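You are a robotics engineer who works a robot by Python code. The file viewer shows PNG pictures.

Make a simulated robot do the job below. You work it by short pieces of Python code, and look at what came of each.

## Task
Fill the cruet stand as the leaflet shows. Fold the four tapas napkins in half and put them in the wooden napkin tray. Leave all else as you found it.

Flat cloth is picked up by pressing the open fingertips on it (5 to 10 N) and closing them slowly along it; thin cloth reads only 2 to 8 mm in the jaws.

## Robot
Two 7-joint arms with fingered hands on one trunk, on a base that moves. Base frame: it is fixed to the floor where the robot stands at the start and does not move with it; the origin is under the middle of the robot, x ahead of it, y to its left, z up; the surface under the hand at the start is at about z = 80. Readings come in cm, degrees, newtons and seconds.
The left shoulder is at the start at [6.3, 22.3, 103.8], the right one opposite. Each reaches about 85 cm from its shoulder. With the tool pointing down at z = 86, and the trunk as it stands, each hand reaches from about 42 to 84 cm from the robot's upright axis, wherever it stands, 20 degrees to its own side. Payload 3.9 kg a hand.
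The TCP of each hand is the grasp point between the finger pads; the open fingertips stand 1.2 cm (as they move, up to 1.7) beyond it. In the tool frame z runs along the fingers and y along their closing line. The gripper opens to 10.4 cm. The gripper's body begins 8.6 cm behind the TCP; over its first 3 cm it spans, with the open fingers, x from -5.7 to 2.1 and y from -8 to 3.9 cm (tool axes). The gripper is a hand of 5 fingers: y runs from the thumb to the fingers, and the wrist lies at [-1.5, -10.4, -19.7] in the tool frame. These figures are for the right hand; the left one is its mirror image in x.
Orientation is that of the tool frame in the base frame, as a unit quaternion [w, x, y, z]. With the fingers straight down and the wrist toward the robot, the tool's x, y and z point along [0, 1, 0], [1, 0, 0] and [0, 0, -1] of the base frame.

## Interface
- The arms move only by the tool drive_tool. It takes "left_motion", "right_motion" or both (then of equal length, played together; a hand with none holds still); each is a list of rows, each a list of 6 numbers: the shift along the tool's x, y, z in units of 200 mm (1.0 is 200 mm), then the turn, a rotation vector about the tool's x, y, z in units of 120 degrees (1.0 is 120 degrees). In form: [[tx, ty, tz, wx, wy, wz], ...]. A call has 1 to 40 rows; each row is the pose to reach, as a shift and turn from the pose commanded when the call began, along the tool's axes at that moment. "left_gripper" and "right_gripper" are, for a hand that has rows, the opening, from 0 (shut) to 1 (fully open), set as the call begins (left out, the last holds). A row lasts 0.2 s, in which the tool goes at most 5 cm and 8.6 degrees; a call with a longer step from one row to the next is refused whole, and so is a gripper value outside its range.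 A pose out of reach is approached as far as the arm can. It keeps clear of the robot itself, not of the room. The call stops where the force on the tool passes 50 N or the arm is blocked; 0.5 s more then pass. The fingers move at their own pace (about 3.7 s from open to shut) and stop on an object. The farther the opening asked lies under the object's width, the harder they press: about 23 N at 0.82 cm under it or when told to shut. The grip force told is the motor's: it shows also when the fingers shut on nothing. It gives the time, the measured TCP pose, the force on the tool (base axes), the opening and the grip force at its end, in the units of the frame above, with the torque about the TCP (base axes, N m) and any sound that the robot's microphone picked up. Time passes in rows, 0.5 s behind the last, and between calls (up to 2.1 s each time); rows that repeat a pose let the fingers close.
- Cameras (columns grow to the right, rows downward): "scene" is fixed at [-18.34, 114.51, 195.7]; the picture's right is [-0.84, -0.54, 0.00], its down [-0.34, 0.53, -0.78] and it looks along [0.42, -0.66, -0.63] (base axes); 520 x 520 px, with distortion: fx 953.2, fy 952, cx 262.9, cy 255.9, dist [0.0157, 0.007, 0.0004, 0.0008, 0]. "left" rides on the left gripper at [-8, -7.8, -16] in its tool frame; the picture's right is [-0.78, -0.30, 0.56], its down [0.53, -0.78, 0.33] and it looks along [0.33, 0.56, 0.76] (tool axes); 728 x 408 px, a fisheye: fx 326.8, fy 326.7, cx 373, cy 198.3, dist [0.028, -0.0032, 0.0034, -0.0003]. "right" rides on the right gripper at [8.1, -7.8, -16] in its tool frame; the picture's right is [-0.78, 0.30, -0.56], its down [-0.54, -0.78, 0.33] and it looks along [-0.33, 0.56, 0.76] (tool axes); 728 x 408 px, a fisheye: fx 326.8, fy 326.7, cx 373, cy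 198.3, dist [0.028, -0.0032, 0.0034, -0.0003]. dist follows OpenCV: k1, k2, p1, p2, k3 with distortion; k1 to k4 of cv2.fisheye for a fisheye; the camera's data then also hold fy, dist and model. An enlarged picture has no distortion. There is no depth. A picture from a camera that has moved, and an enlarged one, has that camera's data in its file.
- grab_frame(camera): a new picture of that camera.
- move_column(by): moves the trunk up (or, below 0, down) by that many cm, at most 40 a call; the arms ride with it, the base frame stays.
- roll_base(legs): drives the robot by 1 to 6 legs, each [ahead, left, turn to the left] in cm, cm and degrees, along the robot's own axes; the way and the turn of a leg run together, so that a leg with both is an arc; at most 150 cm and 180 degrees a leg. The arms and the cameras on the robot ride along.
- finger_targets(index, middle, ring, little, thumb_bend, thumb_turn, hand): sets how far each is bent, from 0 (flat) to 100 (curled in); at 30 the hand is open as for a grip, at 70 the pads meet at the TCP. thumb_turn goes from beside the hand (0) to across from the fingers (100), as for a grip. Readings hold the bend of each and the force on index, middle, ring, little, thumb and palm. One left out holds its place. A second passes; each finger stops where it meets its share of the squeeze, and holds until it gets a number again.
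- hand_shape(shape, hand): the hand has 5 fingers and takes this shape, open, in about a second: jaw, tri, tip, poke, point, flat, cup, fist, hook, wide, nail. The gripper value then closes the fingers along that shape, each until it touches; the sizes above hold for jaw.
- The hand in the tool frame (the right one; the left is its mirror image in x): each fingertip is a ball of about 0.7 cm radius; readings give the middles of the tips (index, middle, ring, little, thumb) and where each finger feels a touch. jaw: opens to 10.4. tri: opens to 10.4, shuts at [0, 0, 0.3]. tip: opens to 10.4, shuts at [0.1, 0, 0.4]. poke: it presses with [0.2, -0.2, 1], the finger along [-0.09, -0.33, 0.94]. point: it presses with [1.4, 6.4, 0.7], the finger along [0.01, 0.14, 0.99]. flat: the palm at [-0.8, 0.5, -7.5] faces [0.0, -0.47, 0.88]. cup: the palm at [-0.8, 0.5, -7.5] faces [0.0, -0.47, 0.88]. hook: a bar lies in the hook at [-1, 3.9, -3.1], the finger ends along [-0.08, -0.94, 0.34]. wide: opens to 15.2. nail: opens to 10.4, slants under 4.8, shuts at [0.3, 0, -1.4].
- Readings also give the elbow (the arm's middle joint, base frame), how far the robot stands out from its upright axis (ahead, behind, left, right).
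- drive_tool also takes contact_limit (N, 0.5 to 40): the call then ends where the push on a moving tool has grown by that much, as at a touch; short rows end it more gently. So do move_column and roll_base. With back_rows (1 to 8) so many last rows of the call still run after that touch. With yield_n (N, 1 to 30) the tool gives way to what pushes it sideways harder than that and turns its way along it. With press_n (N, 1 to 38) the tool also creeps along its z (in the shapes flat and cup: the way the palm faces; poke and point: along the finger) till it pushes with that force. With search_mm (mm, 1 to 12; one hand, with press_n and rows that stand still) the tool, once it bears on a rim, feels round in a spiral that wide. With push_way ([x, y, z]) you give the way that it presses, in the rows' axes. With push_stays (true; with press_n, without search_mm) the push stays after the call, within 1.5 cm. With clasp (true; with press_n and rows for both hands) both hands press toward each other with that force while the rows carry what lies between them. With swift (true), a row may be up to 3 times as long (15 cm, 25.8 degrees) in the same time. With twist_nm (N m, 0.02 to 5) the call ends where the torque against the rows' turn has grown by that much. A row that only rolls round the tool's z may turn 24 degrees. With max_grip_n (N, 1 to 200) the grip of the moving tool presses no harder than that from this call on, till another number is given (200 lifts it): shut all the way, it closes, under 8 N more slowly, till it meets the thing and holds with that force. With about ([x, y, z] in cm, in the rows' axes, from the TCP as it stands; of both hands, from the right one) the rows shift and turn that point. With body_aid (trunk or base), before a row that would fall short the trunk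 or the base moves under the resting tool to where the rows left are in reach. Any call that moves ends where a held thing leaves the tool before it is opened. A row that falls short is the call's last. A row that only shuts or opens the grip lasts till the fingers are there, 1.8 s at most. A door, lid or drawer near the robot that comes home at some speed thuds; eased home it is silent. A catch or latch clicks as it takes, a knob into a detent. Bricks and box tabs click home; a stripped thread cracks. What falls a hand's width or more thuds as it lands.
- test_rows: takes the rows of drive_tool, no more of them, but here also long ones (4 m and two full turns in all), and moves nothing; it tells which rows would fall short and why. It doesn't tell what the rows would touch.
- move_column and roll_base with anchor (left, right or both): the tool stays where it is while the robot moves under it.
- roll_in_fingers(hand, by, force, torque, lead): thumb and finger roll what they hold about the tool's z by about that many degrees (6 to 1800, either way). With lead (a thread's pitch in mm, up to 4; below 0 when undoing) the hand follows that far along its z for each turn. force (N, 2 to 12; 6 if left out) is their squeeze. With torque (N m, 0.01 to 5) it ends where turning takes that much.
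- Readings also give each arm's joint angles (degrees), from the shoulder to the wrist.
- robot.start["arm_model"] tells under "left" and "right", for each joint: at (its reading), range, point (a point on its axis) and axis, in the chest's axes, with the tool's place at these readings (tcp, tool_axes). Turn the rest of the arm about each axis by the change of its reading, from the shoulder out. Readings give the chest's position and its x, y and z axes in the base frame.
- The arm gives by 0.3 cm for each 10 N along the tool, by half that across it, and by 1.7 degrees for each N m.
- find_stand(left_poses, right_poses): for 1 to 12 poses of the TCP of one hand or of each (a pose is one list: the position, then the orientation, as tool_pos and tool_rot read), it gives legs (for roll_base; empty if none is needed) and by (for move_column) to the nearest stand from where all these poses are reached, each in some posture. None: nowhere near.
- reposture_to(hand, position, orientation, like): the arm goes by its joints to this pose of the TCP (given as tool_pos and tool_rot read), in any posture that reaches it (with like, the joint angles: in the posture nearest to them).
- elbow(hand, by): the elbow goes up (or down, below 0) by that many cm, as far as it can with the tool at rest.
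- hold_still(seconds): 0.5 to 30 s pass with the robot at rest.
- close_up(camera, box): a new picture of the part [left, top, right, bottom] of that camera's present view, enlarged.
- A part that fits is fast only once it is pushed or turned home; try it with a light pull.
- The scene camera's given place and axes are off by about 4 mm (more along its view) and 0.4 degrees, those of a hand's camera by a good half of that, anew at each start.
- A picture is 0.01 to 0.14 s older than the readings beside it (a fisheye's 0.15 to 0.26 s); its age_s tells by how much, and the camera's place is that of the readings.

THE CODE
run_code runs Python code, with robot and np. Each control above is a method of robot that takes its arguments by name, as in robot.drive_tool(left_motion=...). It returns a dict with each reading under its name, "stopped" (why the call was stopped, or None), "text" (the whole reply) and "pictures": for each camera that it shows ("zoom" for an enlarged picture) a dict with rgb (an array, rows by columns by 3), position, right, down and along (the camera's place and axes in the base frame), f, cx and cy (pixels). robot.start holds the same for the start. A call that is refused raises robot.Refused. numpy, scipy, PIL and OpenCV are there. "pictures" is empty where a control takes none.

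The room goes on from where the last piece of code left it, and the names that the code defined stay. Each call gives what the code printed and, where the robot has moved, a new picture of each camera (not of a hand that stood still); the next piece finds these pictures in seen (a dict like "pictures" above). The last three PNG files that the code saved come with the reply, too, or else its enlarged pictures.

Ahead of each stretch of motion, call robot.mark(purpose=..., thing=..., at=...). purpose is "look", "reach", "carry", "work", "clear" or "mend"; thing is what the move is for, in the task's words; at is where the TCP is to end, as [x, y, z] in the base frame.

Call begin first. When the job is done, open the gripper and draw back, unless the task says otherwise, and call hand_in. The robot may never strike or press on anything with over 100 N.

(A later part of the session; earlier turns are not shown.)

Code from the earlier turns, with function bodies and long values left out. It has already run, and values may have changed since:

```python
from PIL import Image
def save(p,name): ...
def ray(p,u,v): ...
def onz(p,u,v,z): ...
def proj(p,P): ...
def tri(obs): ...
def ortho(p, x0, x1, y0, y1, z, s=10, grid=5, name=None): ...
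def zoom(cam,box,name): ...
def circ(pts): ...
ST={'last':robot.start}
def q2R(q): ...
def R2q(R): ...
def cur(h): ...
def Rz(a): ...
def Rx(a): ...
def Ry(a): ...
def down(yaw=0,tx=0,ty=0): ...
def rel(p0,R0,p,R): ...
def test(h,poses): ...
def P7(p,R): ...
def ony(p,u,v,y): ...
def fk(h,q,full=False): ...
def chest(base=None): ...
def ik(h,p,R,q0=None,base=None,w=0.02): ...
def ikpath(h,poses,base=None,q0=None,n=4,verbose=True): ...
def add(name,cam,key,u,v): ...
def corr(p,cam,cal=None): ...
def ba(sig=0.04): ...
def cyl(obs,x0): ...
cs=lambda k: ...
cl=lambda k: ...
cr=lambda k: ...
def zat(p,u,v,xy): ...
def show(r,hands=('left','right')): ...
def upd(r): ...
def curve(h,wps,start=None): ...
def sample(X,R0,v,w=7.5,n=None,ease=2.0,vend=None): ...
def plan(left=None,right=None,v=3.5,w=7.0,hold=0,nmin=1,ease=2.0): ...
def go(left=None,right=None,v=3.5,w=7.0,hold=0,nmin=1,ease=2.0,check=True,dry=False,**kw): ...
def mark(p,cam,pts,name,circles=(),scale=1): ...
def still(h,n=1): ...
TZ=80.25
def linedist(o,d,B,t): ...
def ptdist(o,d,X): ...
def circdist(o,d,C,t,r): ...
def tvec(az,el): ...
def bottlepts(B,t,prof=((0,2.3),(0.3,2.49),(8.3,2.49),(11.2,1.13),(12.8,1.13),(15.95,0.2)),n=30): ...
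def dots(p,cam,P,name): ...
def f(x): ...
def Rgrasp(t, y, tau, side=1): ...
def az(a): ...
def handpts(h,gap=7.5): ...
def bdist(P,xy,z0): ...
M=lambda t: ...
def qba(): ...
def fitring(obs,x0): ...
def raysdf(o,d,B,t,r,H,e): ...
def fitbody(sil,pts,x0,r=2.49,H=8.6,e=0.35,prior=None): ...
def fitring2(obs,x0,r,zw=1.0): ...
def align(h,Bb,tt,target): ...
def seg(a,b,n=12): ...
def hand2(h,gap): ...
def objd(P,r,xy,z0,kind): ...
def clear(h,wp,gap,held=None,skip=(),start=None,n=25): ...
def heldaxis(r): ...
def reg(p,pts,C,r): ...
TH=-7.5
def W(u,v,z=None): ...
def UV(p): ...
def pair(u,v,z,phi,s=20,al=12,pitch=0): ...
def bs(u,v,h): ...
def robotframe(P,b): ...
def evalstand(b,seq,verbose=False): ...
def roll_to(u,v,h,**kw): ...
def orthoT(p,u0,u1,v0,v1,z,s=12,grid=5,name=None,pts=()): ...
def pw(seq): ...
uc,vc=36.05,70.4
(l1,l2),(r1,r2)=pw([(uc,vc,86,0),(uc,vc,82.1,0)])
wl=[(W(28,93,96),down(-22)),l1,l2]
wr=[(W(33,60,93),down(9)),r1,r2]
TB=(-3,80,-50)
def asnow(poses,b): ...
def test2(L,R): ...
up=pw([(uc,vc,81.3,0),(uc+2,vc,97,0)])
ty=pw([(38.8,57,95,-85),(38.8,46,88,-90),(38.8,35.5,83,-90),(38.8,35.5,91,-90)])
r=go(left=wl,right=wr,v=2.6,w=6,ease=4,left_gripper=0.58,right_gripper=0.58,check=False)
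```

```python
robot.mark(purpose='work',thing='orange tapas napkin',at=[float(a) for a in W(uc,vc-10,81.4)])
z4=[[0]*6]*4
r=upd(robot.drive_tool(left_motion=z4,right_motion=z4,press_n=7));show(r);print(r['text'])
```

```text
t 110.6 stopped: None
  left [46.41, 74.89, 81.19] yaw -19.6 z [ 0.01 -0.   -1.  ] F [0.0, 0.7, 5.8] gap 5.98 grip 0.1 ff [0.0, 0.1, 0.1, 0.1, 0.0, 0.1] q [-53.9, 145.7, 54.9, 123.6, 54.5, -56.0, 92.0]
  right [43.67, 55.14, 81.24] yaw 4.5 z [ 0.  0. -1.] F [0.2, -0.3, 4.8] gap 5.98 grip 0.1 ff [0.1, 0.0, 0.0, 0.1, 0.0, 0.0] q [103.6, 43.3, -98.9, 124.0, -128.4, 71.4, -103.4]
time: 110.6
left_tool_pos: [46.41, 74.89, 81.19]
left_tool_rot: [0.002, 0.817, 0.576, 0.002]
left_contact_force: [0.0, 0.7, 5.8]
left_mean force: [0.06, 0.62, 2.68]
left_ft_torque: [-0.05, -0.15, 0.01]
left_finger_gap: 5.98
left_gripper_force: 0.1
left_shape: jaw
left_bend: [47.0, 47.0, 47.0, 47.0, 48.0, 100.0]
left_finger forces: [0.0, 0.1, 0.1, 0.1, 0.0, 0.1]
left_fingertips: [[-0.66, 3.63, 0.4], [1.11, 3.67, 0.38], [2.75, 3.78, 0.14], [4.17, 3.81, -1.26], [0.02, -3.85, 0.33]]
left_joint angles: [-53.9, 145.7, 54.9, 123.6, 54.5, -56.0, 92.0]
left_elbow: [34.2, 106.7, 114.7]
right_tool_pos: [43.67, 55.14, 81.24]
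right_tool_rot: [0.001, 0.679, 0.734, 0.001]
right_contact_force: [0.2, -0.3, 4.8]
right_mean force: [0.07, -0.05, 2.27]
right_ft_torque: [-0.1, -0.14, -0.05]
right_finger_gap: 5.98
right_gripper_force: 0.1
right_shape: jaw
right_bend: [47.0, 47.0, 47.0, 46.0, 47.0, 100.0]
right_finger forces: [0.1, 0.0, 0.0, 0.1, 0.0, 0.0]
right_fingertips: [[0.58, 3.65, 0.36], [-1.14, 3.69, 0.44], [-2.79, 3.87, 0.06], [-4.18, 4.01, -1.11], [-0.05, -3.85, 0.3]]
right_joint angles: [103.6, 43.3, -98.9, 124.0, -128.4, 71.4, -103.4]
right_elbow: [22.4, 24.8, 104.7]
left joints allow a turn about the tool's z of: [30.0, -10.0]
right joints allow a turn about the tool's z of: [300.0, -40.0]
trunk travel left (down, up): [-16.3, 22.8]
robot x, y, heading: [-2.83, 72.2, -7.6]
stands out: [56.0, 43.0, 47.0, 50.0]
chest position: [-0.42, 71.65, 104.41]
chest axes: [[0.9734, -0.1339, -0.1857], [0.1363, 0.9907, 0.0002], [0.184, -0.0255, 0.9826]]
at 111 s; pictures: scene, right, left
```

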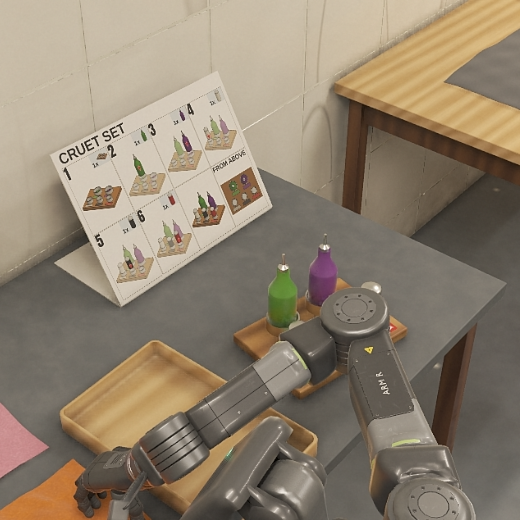

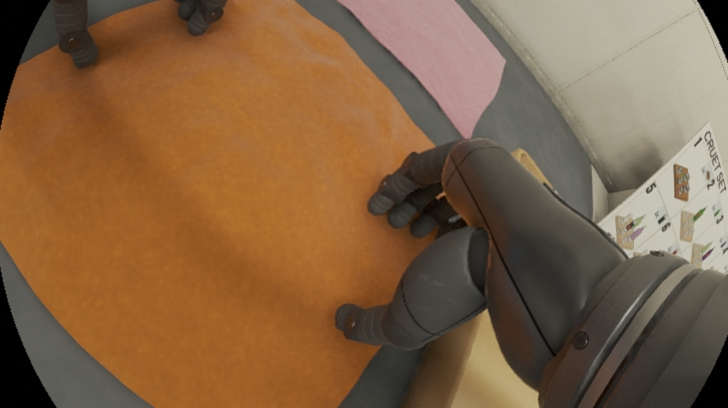

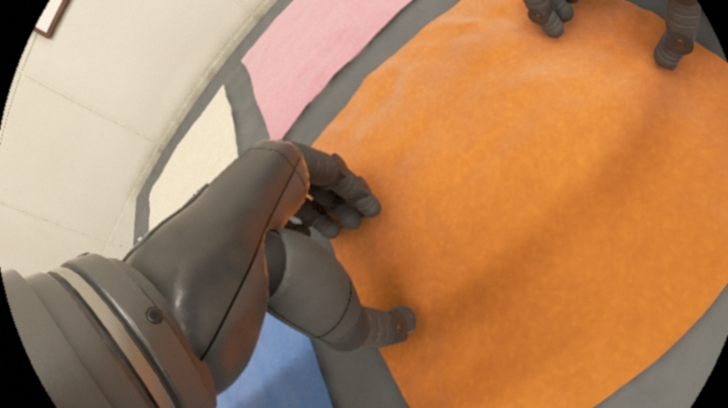

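```python
t3=[[0,0,0,-0.6/120,0,0]]*3
r=upd(robot.drive_tool(left_motion=t3,right_motion=t3,press_n=7.5));show(r);print(r['left_ft_torque'],r['right_ft_torque'])
z12=[[0]*6]*12
r=upd(robot.drive_tool(left_motion=z12,right_motion=z12,press_n=7.5,left_gripper=0,right_gripper=0));show(r);print(r['text'])
```

```text
t 111.7 stopped: None
  left [46.33, 74.91, 81.23] yaw -19.7 z [ 0.  0. -1.] F [-0.2, 0.1, 6.7] gap 5.27 grip 1.7 ff [0.0, 0.0, 0.1, 0.0, 0.0, 0.0] q [-53.8, 145.6, 54.9, 123.6, 54.7, -55.9, 91.8]
  right [43.69, 55.12, 81.29] yaw 4.5 z [ 0.01  0.01 -1.  ] F [0.7, -0.6, 9.6] gap 6.26 grip 5.3 ff [0.0, 0.0, 0.1, 0.1, 0.0, 0.1] q [103.5, 43.5, -98.9, 124.1, -128.8, 71.2, -103.2]
[0.0, 0.1, -0.03] [-0.07, 0.3, -0.04]
t 112.9 stopped: stopped in row 3 (left hand): the held thing left the tool; the commanded pose is now the measured one
  left [46.49, 74.93, 81.22] yaw -19.6 z [ 0.01  0.   -1.  ] F [-0.1, 0.9, 3.7] gap 1.95 grip 0.1 ff [0.1, 0.0, 0.0, 0.1, 1.1, 0.1] q [-53.8, 145.7, 54.9, 123.5, 54.5, -56.0, 92.0]
  right [43.78, 55.16, 81.24] yaw 4.5 z [ 0.01  0.01 -1.  ] F [0.5, 0.2, 4.5] gap 1.64 grip 0.0 ff [0.0, 0.1, 0.0, 0.0, 0.2, 0.0] q [103.5, 43.5, -98.9, 124.2, -129.1, 71.2, -103.1]
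time: 112.9
left_tool_pos: [46.49, 74.93, 81.22]
left_tool_rot: [0.002, 0.817, 0.576, 0.003]
left_contact_force: [-0.1, 0.9, 3.7]
left_mean force: [1.07, -0.89, 3.25]
left_ft_torque: [-0.04, -0.02, 0.02]
left_finger_gap: 1.95
left_gripper_force: 0.1
left_shape: jaw
left_bend: [65.0, 56.0, 65.0, 65.0, 65.0, 100.0]
left_finger forces: [0.1, 0.0, 0.0, 0.1, 1.1, 0.1]
left_fingertips: [[-0.62, 1.45, 0.36], [1.1, 2.55, 0.43], [2.72, 1.38, 0.14], [4.29, 1.56, -1.2], [-0.04, -1.32, 0.36]]
left_touch: [-, -, -, -, [-0.42, -1.55, 1.16]]
left_joint angles: [-53.8, 145.7, 54.9, 123.5, 54.5, -56.0, 92.0]
left_elbow: [34.2, 106.7, 114.8]
right_tool_pos: [43.78, 55.16, 81.24]
right_tool_rot: [0.003, 0.679, 0.734, 0.006]
right_contact_force: [0.5, 0.2, 4.5]
right_mean force: [1.44, 0.64, 2.96]
right_ft_torque: [-0.09, 0.08, -0.03]
right_finger_gap: 1.64
right_gripper_force: 0.0
right_shape: jaw
right_bend: [65.0, 62.0, 64.0, 62.0, 65.0, 100.0]
right_finger forces: [0.0, 0.1, 0.0, 0.0, 0.2, 0.0]
right_fingertips: [[0.58, 1.51, 0.38], [-1.07, 1.7, 0.35], [-2.8, 1.55, 0.07], [-4.31, 1.97, -1.21], [0.05, -1.21, 0.32]]
right_joint angles: [103.5, 43.5, -98.9, 124.2, -129.1, 71.2, -103.1]
right_elbow: [22.3, 24.7, 104.7]
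left joints allow a turn about the tool's z of: [30.0, -10.0]
right joints allow a turn about the tool's z of: [300.0, -40.0]
trunk travel left (down, up): [-16.3, 22.8]
robot x, y, heading: [-2.83, 72.2, -7.6]
stands out: [55.0, 43.0, 47.0, 50.0]
chest position: [-0.39, 71.67, 104.41]
chest axes: [[0.9734, -0.1338, -0.1861], [0.1362, 0.9907, 0.0], [0.1844, -0.0254, 0.9825]]
stopped in row 3 (left hand): the held thing left the tool; the commanded pose is now the measured one
at 113 s; pictures: scene, right, left
```

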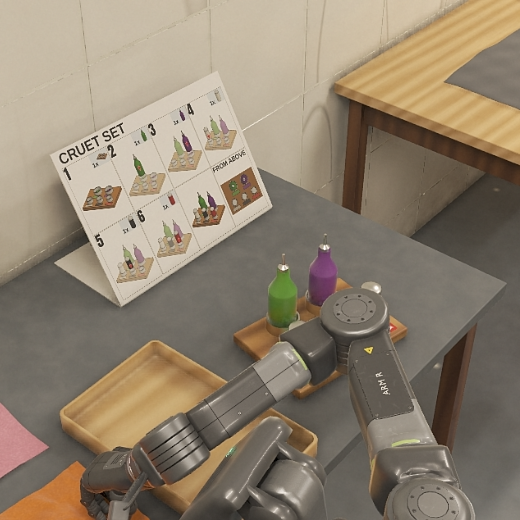

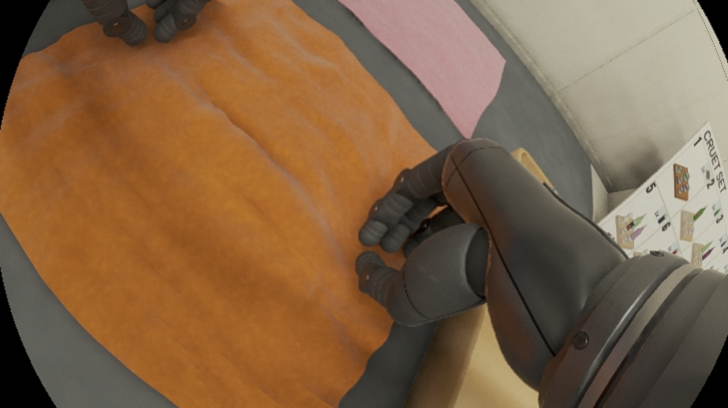

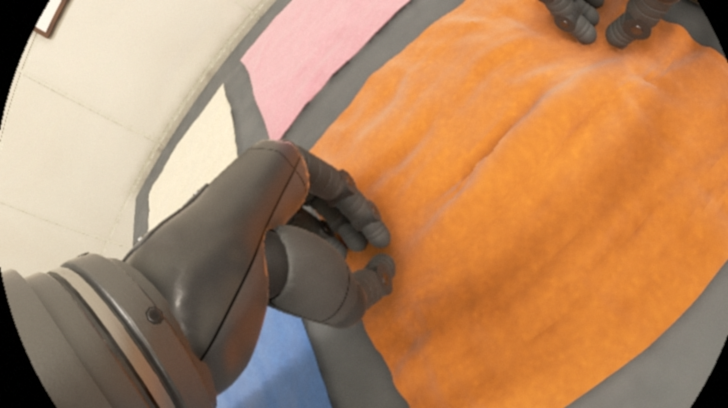

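```python
z6=[[0]*6]*6
r=upd(robot.drive_tool(left_motion=z6,right_motion=z6,press_n=7.5,left_gripper=0,right_gripper=0));show(r);print(r['left_fingertips'],r.get('left_touch'),r['right_fingertips'],r.get('right_touch'))
zoom('left',[520,0,680,100],'l18');zoom('right',[70,0,230,100],'r18')
orthoT(corr(r['pictures']['right'],'right'),16,56,50,90,TZ+.2,s=16,grid=2,name='o1.png');
```

```text
t 114.6 stopped: None
  left [46.45, 74.93, 81.08] yaw -19.6 z [ 0.  0. -1.] F [-0.4, 0.5, 1.0] gap 0.06 grip 23.1 ff [0.1, 0.0, 0.0, 0.0, 0.1, 0.0] q [-53.9, 145.7, 54.8, 123.4, 54.5, -55.9, 91.9]
  right [43.71, 55.28, 81.18] yaw 4.6 z [ 0.01  0.01 -1.  ] F [-1.8, 2.2, 5.3] gap 0.0 grip 23.1 ff [0.0, 0.0, 0.0, 0.0, 0.1, 0.0] q [103.3, 43.5, -98.9, 124.2, -129.2, 71.1, -103.1]
[[-0.51, -0.17, 0.3], [1.15, 1.88, 0.13], [2.69, 0.72, 0.02], [4.21, 0.83, -1.32], [0.51, 0.94, -0.24]] None [[0.5, 0.21, 0.4], [-1.01, 0.06, 0.37], [-2.76, -0.01, 0.01], [-4.2, 0.16, -1.25], [-0.2, -0.4, 0.16]] None
Traceback (most recent call last):
  File "code74", line 5, in <module>
    orthoT(corr(r['pictures']['right'],'right'),16,56,50,90,TZ+.2,s=16,grid=2,name='o1.png');
                ~~~~~~~~~~~~~^^^^^^^^^
KeyError: 'right'
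at 115 s; pictures: scene, right, left, l18.png, r18.png
```

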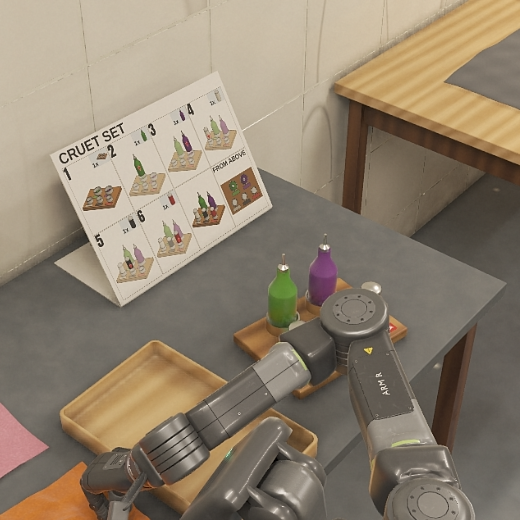

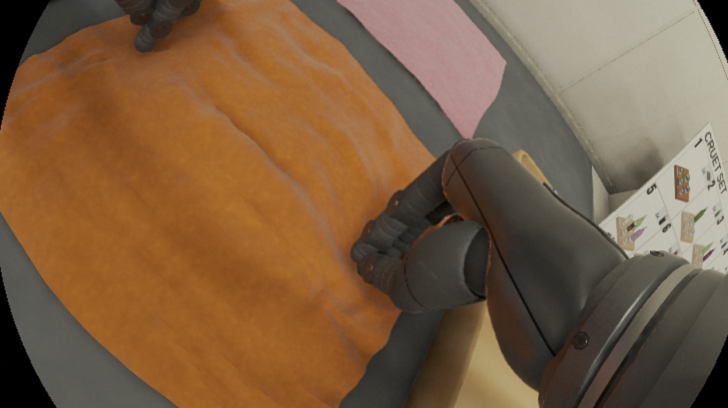

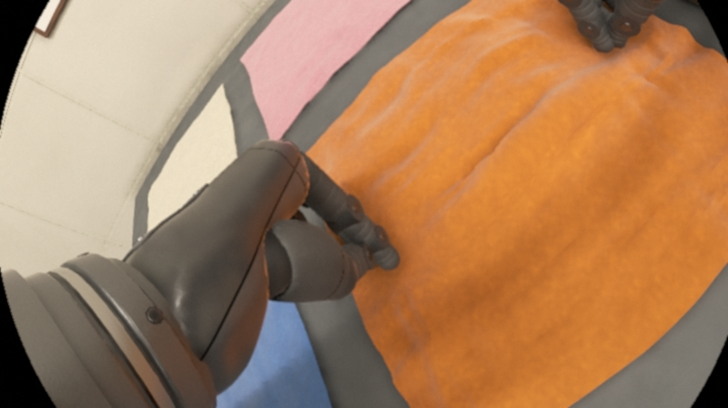

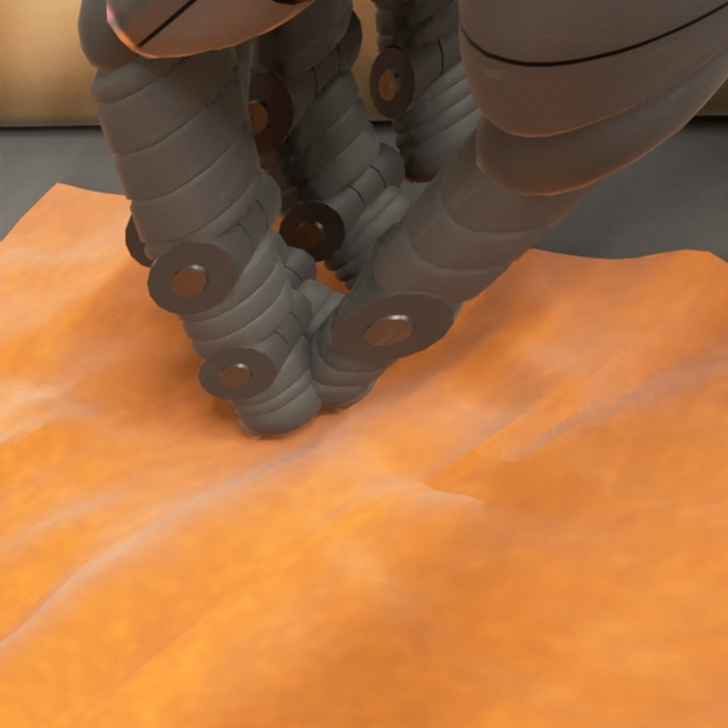

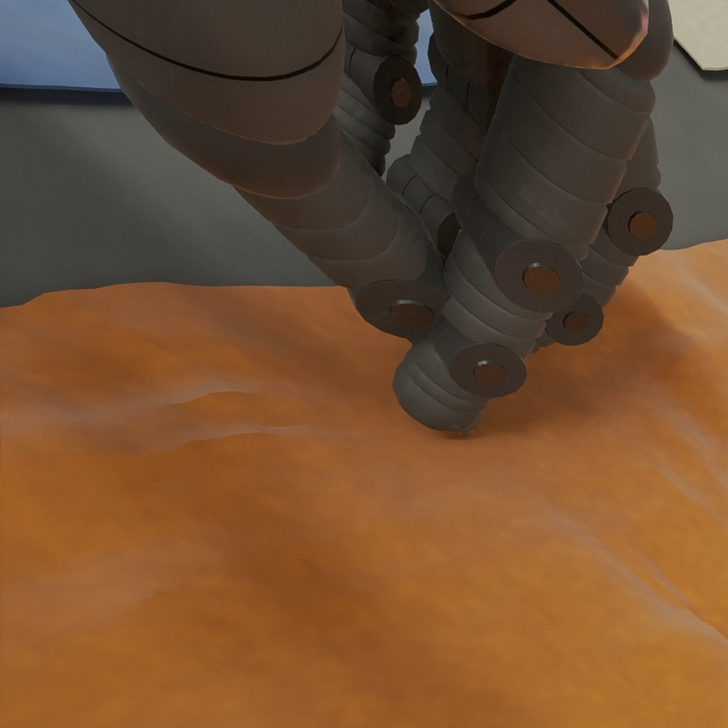

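```python
pl_,Rl_=cur('left');pr_,Rr_=cur('right')
r=go(left=[(pl_+[0,0,2.5],Rl_)],right=[(pr_+[0,0,2.5],Rr_)],v=0.8,check=False)
print(r['left_fingertips'],r.get('left_touch'),r['right_fingertips'],r.get('right_touch'))
zoom('left',[490,0,680,130],'l18');zoom('right',[70,0,260,130],'r18')
```

```text
t 116.5 stopped: None
  left [46.43, 74.9, 83.62] yaw -19.6 z [ 0.01 -0.   -1.  ] F [-0.2, 0.3, 0.5] gap 0.0 grip 3.2 ff [0.1, 0.1, 0.0, 0.0, 0.0, 0.0] q [-50.1, 145.2, 55.8, 123.9, 59.5, -56.1, 89.4]
  right [43.77, 55.16, 83.45] yaw 4.5 z [ 0.01  0.01 -1.  ] F [-0.1, 0.4, 0.3] gap 0.0 grip 3.3 ff [0.1, 0.0, 0.0, 0.0, 0.1, 0.0] q [105.9, 43.7, -97.0, 124.5, -125.3, 72.7, -104.5]
[[-0.74, -0.01, 0.12], [1.08, 2.24, 0.33], [2.76, 0.58, 0.0], [4.16, 0.75, -1.35], [0.39, 0.42, 0.11]] None [[0.7, 0.34, 0.36], [-1.03, 0.39, 0.37], [-2.69, 0.4, -0.05], [-4.24, 0.63, -1.14], [-0.1, -0.5, 0.17]] None
at 116 s; pictures: scene, right, left, l18.png, r18.png
```

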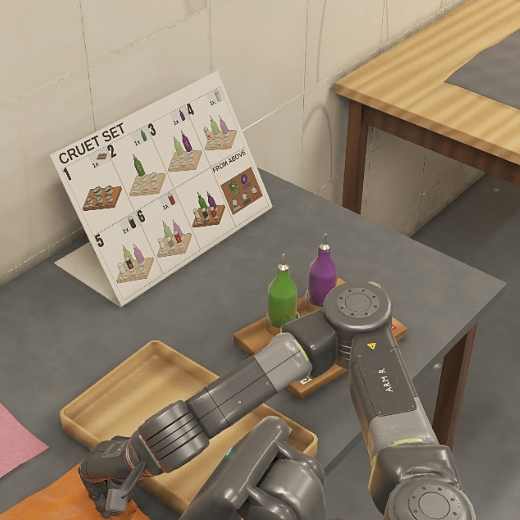

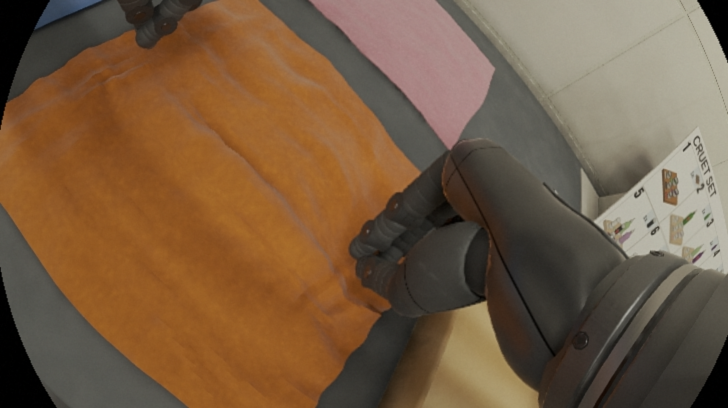

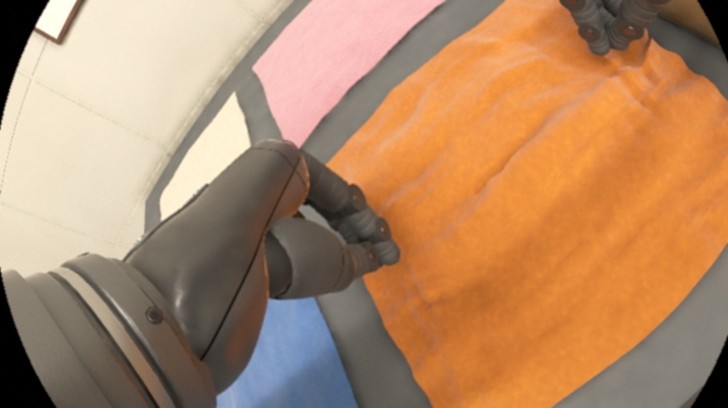

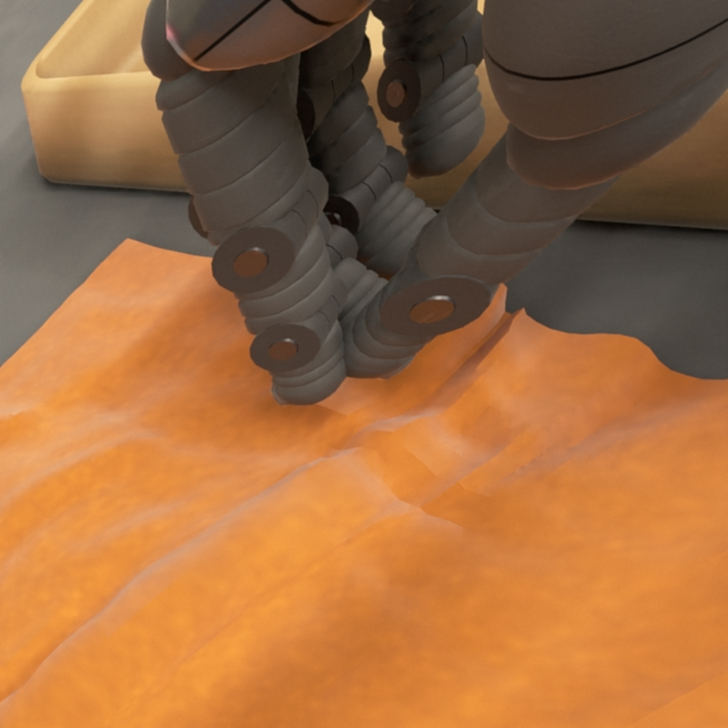

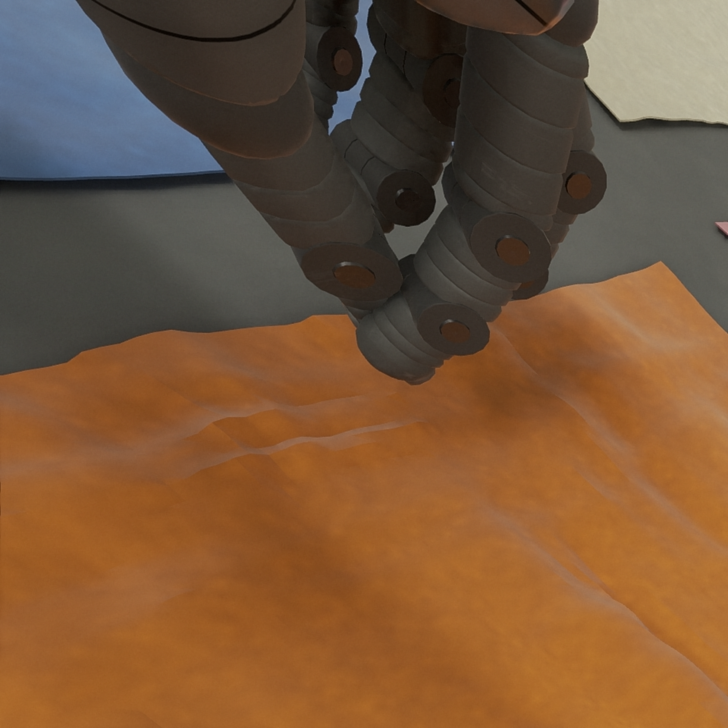

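```python
zoom('scene',[60,440,160,520],'s19');zoom('right',[280,200,440,380],'r19');zoom('left',[570,0,700,100],'l19')
```

```text
at 116 s; pictures: s19.png, r19.png, l19.png
```

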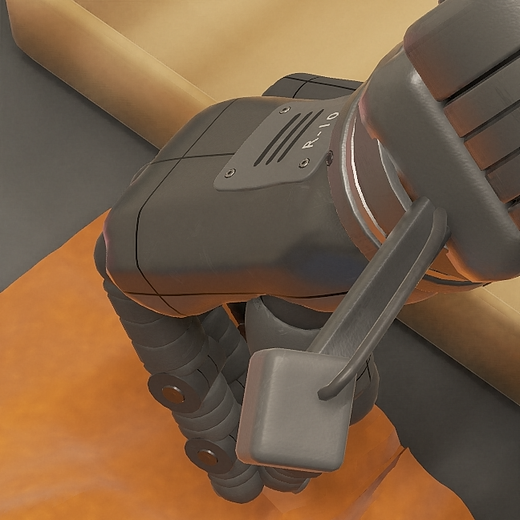

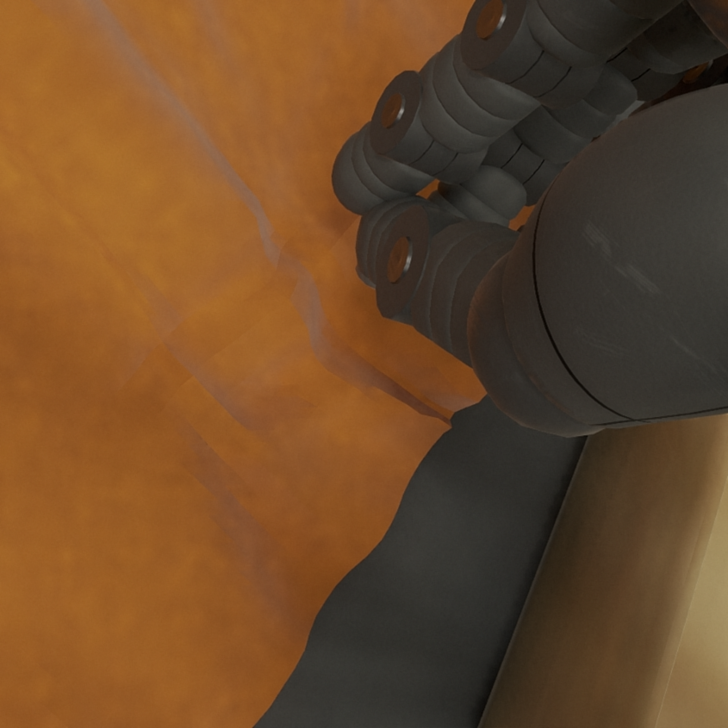

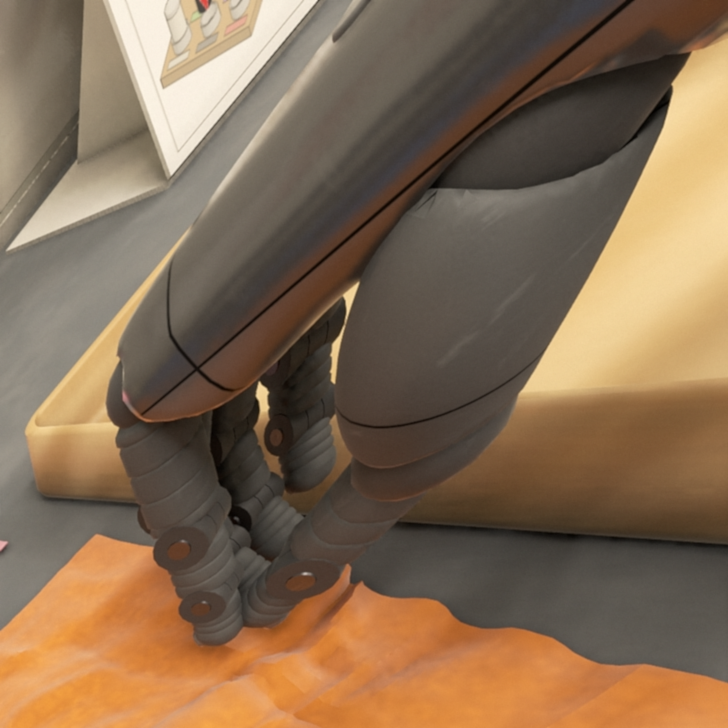

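```python
print(tri([(cr('r19'),451,424),(cl('l18'),522,308)]),tri([(cr('r19'),280,262),(cl('l18'),360,448)]))
gl=corr(robot.grab_frame(camera='left')['pictures']['left'],'left');gr=corr(robot.grab_frame(camera='right')['pictures']['right'],'right')
a=orthoT(gr,16,56,50,90,TZ+.2,s=14,grid=2,pts=[UV(cur('left')[0]),UV(cur('right')[0])]);b=orthoT(gl,16,56,50,90,TZ+.2,s=14,grid=2,pts=[UV(cur('left')[0]),UV(cur('right')[0])])
Image.fromarray(np.concatenate([b,a],1)).save('o1.png')
```

```text
(array([41.86, 51.68, 81.18]), [0.05808226914807599, 0.05808226914808232]) (array([42.6 , 55.96, 81.04]), [0.11745186237983912, 0.11745186237983286])
at 116 s; pictures: o1.png
```

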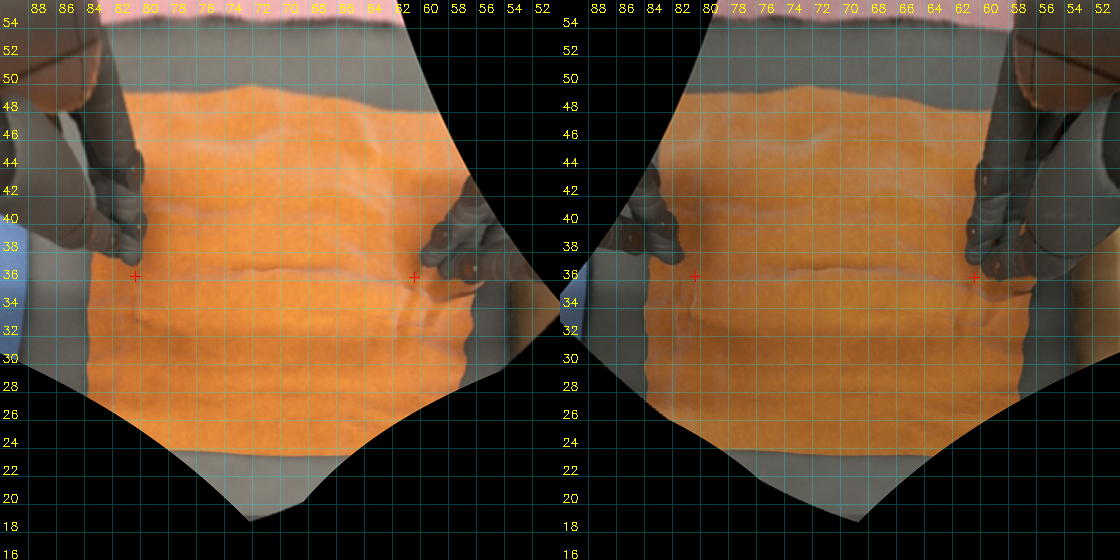

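```python
robot.mark(purpose='mend',thing='orange tapas napkin',at=[float(a) for a in W(36.5,80.2,81.2)])
Rl_=down(TH-12)
r=go(left=[(W(36.5,80.2,81.8),Rl_)],v=1.0,nmin=8,left_gripper=0.52,check=False);print(r['left_fingertips'])
r=upd(robot.drive_tool(left_motion=[[0]*6]*5,press_n=6));show(r,['left']);print(r['left_ft_torque'],r['left_fingertips'])
r=upd(robot.drive_tool(left_motion=[[0]*6]*10,press_n=6,left_gripper=0));show(r);print(r['left_ft_torque'],r['left_fingertips'],r.get('left_touch'))
zoom('right',[70,0,260,130],'r18')
```

```text
t 119.3 stopped: None
  left [46.69, 74.78, 81.73] yaw -19.6 z [ 0.01 -0.   -1.  ] F [0.2, 0.3, 0.3] gap 5.42 grip 0.2 ff [0.1, 0.1, 0.1, 0.0, 0.0, 0.0] q [-52.7, 146.0, 54.7, 123.1, 56.0, -55.5, 91.3]
[[-0.55, 3.32, 0.37], [1.16, 3.38, 0.46], [2.78, 3.47, 0.04], [4.22, 3.64, -1.13], [0.0, -3.52, 0.34]]
t 120.6 stopped: None
  left [46.75, 74.73, 81.19] yaw -19.6 z [ 0.01 -0.   -1.  ] F [0.1, 1.8, 9.8] gap 5.46 grip 0.0 ff [0.0, 0.0, 0.0, 0.0, 0.0, 0.0] q [-53.6, 146.3, 54.4, 122.7, 54.9, -55.3, 91.9]
[0.04, 0.19, 0.02] [[-0.55, 3.32, 0.37], [1.16, 3.38, 0.46], [2.78, 3.47, 0.04], [4.22, 3.64, -1.13], [-0.03, -3.52, 0.31]]
t 124.2 stopped: None
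  left [46.76, 74.62, 81.16] yaw -19.7 z [ 0.01 -0.   -1.  ] F [-0.7, -0.8, 6.2] gap 0.0 grip 22.3 ff [0.0, 0.1, 0.1, 0.0, 0.0, 0.0] q [-53.6, 146.3, 54.4, 122.8, 54.6, -55.2, 92.2]
  right [43.75, 55.14, 83.44] yaw 4.5 z [ 0.01  0.01 -1.  ] F [0.0, 0.4, 0.5] gap 0.0 grip 2.7 ff [0.0, 0.0, 0.0, 0.0, 0.1, 0.0] q [105.8, 43.7, -97.0, 124.4, -125.3, 72.7, -104.5]
[-0.04, -0.06, -0.01] [[-0.77, -0.12, 0.26], [1.09, 0.43, 0.35], [2.84, -0.02, -0.07], [4.33, 0.18, -1.19], [0.27, -0.34, -0.15]] None
at 124 s; pictures: scene, left, r18.png
```

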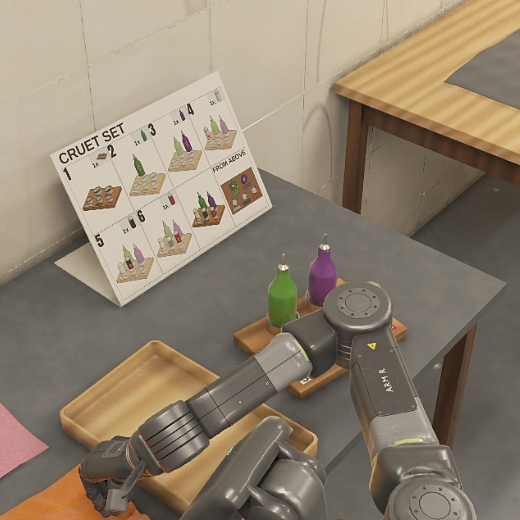

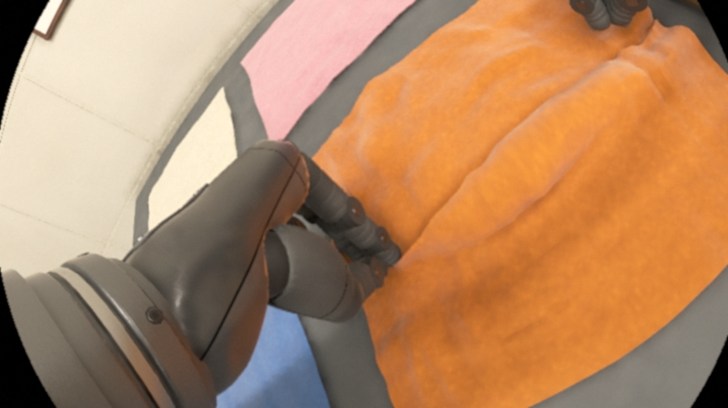

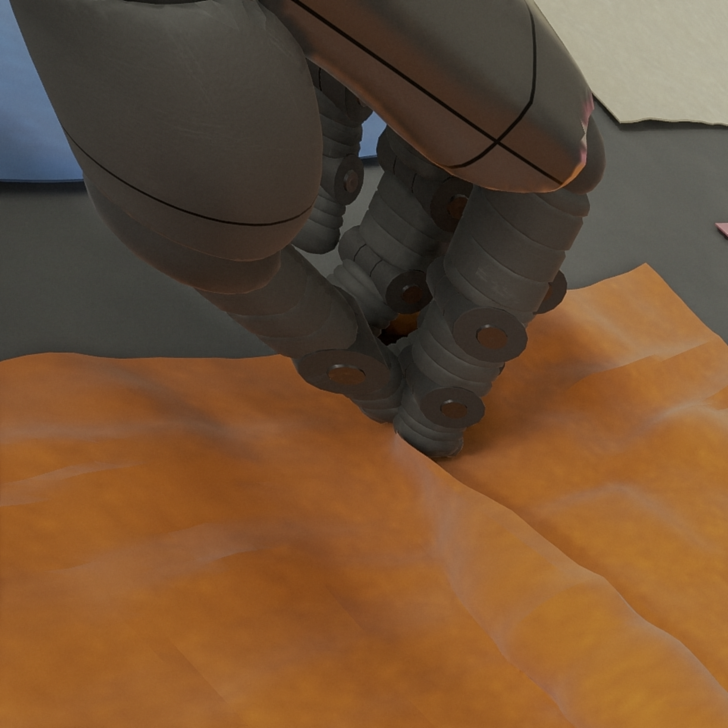

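```python
robot.mark(purpose='work',thing='orange tapas napkin',at=[float(a) for a in W(37,60.4,97)])
L,R=pw([(36.3,70.3,85,0),(36.3,70.3,89,0)])
r=go(left=L,right=R,v=1.3)
print(r['left_fingertips'],r['right_fingertips'])
```

```text
t 125.4 stopped: stopped in row 5 (left hand): the held thing left the tool; the commanded pose is now the measured one
  left [46.36, 74.98, 84.57] yaw -19.2 z [-0.01  0.   -1.  ] F [0.0, 0.3, 0.0] gap 0.0 grip 23.4 ff [0.1, 0.1, 0.0, 0.0, 0.1, 0.0] q [-48.1, 145.4, 55.6, 123.5, 62.9, -55.7, 88.0]
  right [43.85, 55.07, 86.05] yaw 4.5 z [ 0.  0. -1.] F [0.0, 0.3, 0.4] gap 0.0 grip 3.2 ff [0.0, 0.0, 0.0, 0.0, 0.1, 0.0] q [108.7, 43.6, -94.9, 123.8, -120.2, 74.4, -106.8]
[[-0.62, -0.57, 0.08], [0.99, 0.61, 0.6], [2.79, 0.04, 0.01], [4.33, 0.18, -1.19], [0.34, 0.14, -0.25]] [[0.57, 0.44, 0.43], [-1.03, 0.39, 0.37], [-2.69, 0.4, -0.05], [-4.24, 0.63, -1.14], [-0.1, -0.5, 0.17]]
at 125 s; pictures: scene, right, left
```

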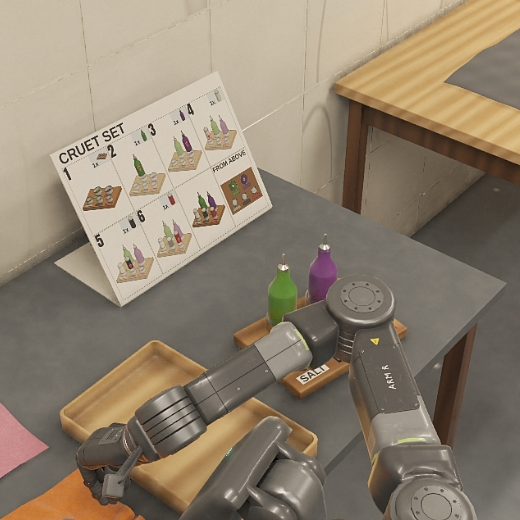

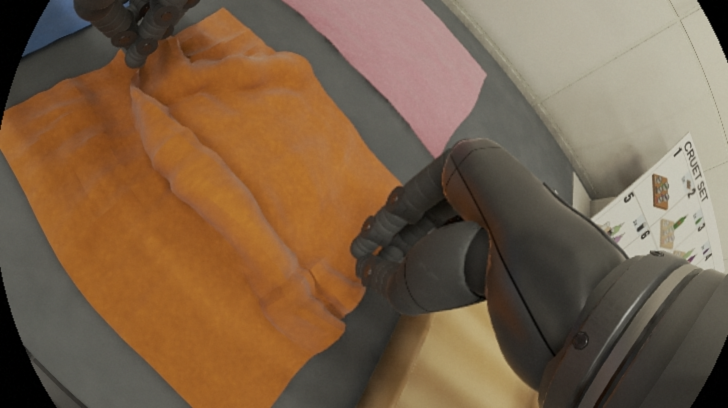

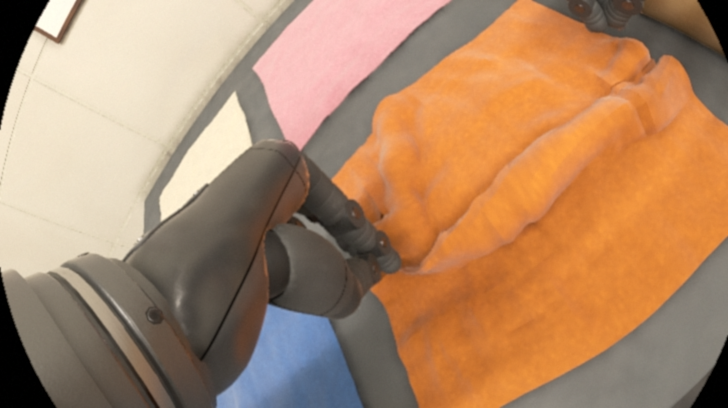

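```python
zoom('right',[60,0,260,150],'r18');zoom('left',[520,0,710,150],'l18');zoom('left',[320,190,480,340],'l19')
```

```text
at 125 s; pictures: r18.png, l18.png, l19.png
```

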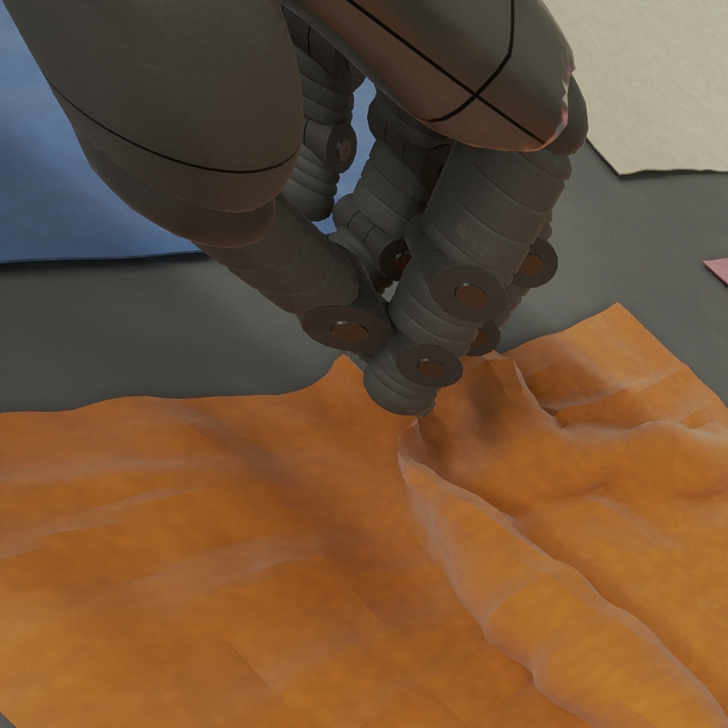

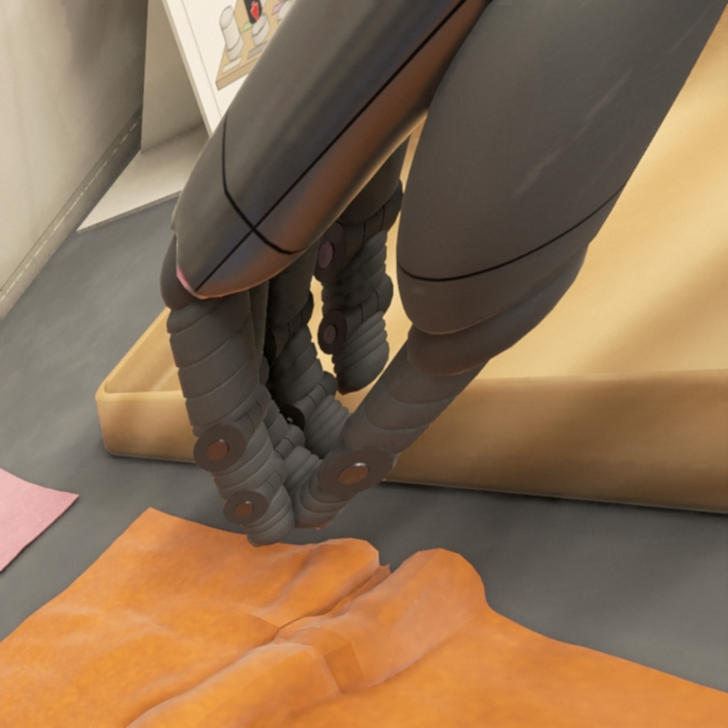

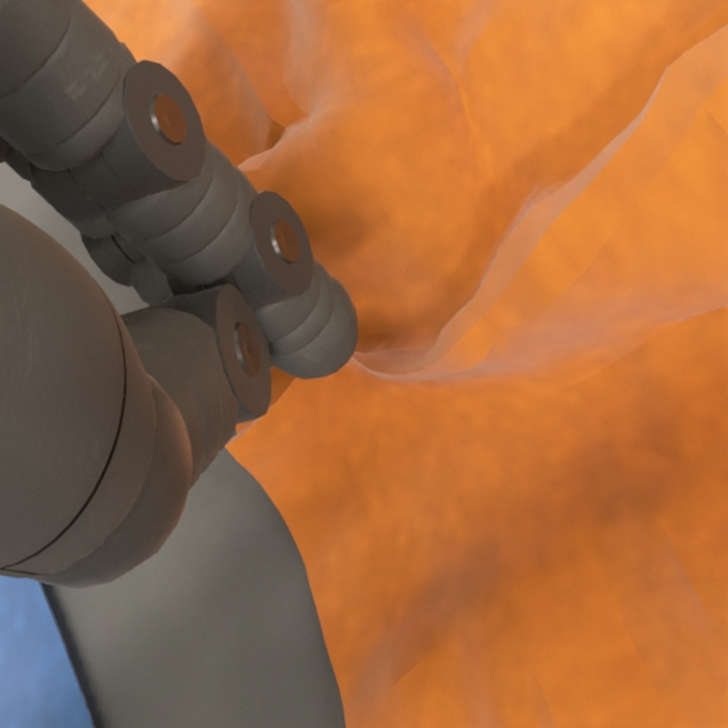

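```python
print('peak',tri([(cr('r18'),413,424),(cl('l19'),357,358)]),'edge peak',tri([(cr('r18'),497,352),(cl('l19'),245,165)]),tri([(cr('r18'),343,355),(cl('l19'),235,432)]))
gl=corr(robot.grab_frame(camera='left')['pictures']['left'],'left');gr=corr(robot.grab_frame(camera='right')['pictures']['right'],'right')
a=orthoT(gr,16,56,50,90,TZ+.2,s=14,grid=2,pts=[UV(cur('left')[0]),UV(cur('right')[0])]);b=orthoT(gl,16,56,50,90,TZ+.2,s=14,grid=2,pts=[UV(cur('left')[0]),UV(cur('right')[0])])
Image.fromarray(np.concatenate([b,a],1)).save('o1.png')
zoom('right',[60,0,260,150],'r20')
```

```text
peak (array([46.32, 75.07, 81.87]), [0.12201379225290852, 0.12201379225293166]) edge peak (array([47.79, 73.49, 85.5 ]), [0.18637475814083254, 0.18637475814082297]) (array([46.53, 77.11, 82.62]), [0.005667450372607433, 0.005667450372592541])
at 125 s; pictures: o1.png, r20.png
```

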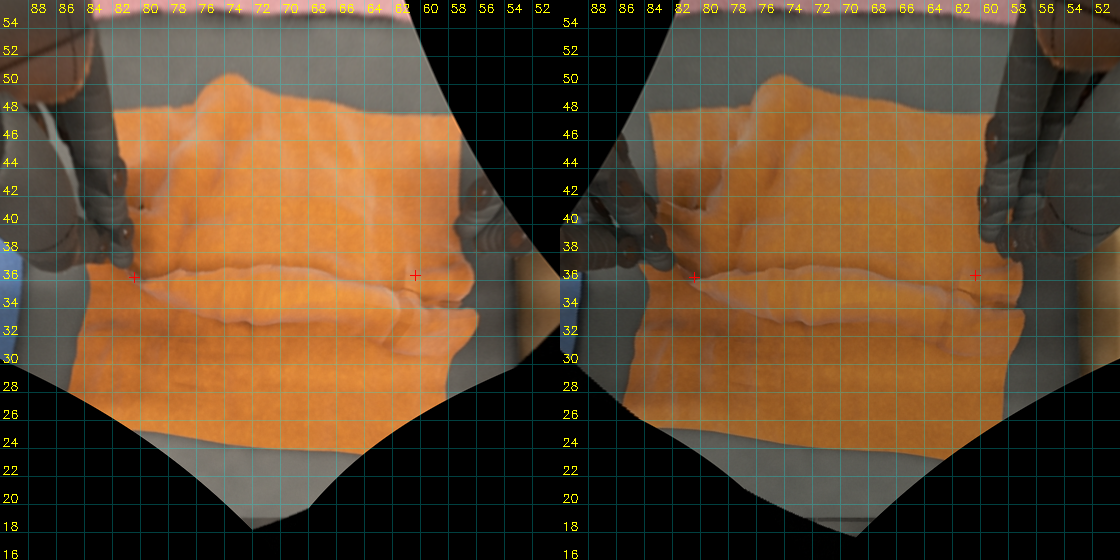

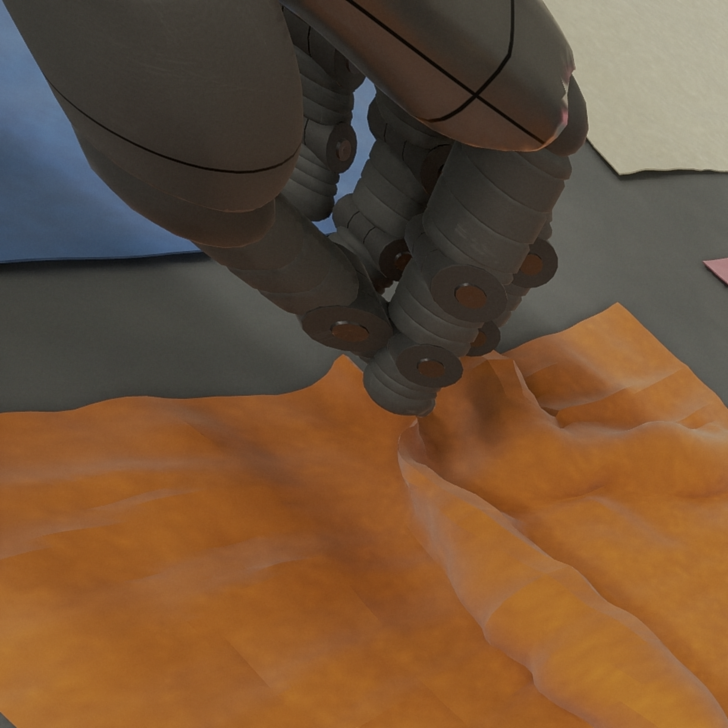

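```python
robot.mark(purpose='mend',thing='orange tapas napkin',at=[float(a) for a in W(35.3,61,81.2)])
def pinch(press=6.5,mg=12,n=16,hands=('left','right')):
    m={h+'_motion':[[0]*6]*4 for h in hands}
    r=upd(robot.drive_tool(**m,press_n=press));show(r,hands);print([r[h+'_ft_torque'] for h in hands])
    m={h+'_motion':[[0]*6]*n for h in hands}
    r=upd(robot.drive_tool(**m,press_n=press,max_grip_n=mg,**{h+'_gripper':0 for h in hands}));show(r,hands);print([r[h+'_fingertips'] for h in hands])
    return r
Rl_=down(TH-12);Rr_=down(TH+12)
r=go(left=[(W(36.9,80.8,84.3),Rl_),(W(36.9,80.8,81.7),Rl_)],right=[(W(35.3,61,85),Rr_),(W(35.3,61,81.7),Rr_)],nmin=15,left_gripper=0.88,right_gripper=0.88,check=False)
r=pinch()
zoom('right',[60,0,260,150],'r18');zoom('left',[500,0,690,150],'l18')
```

```text
t 128.8 stopped: None
  left [47.12, 75.3, 81.71] yaw -19.2 z [ 0.  0. -1.] F [-0.3, 0.5, 0.3] gap 8.96 grip 0.1 ff [0.0, 0.0, 0.0, 0.1, 0.1, 0.0] q [-51.9, 145.6, 53.6, 122.7, 56.3, -54.5, 91.0]
  right [43.0, 55.9, 81.72] yaw 4.5 z [ 0.  0. -1.] F [-0.1, 0.3, 0.2] gap 9.21 grip 0.1 ff [0.0, 0.0, 0.0, 0.1, 0.1, 0.1] q [103.6, 42.5, -97.8, 125.4, -128.1, 73.5, -102.2]
t 130.2 stopped: None
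  left [47.21, 75.26, 81.16] yaw -19.2 z [ 0.01 -0.   -1.  ] F [0.6, -0.7, 7.9] gap 9.24 grip 0.2 ff [0.0, 0.1, 0.0, 0.0, 0.2, 0.1] q [-53.0, 145.8, 53.3, 122.4, 54.6, -54.3, 91.9]
  right [42.99, 55.85, 81.14] yaw 4.5 z [ 0.01  0.   -1.  ] F [-1.1, 1.2, 6.5] gap 8.99 grip 0.0 ff [0.0, 0.0, 0.0, 0.0, 0.0, 0.0] q [102.7, 42.6, -98.2, 125.3, -129.6, 73.0, -101.9]
[[0.0, 0.16, 0.0], [-0.1, -0.14, -0.02]]
t 134.3 stopped: stopped in row 3 (left hand): the held thing left the tool; the commanded pose is now the measured one
  left [47.28, 75.28, 81.26] yaw -19.2 z [ 0.01 -0.   -1.  ] F [0.1, 0.1, 2.9] gap 3.63 grip 0.1 ff [0.0, 0.0, 0.1, 0.0, 0.2, 0.0] q [-52.6, 145.7, 53.3, 122.5, 54.8, -54.4, 91.8]
  right [43.17, 55.88, 81.23] yaw 4.6 z [ 0.01  0.   -1.  ] F [0.2, 0.5, 0.5] gap 2.6 grip 11.5 ff [0.1, 0.0, 0.0, 0.0, 0.0, 0.0] q [102.8, 42.5, -98.1, 125.4, -129.9, 73.2, -101.8]
[[[-0.59, 2.2, 0.38], [1.08, 3.86, 0.43], [2.78, 2.78, 0.05], [4.28, 2.87, -1.16], [-0.07, -1.82, 0.28]], [[0.55, 0.89, 0.19], [-0.89, 2.78, 0.3], [-2.7, 1.87, -0.03], [-4.26, 2.03, -1.2], [0.09, -0.63, -0.11]]]
at 135 s; pictures: scene, right, left, r18.png, l18.png
```

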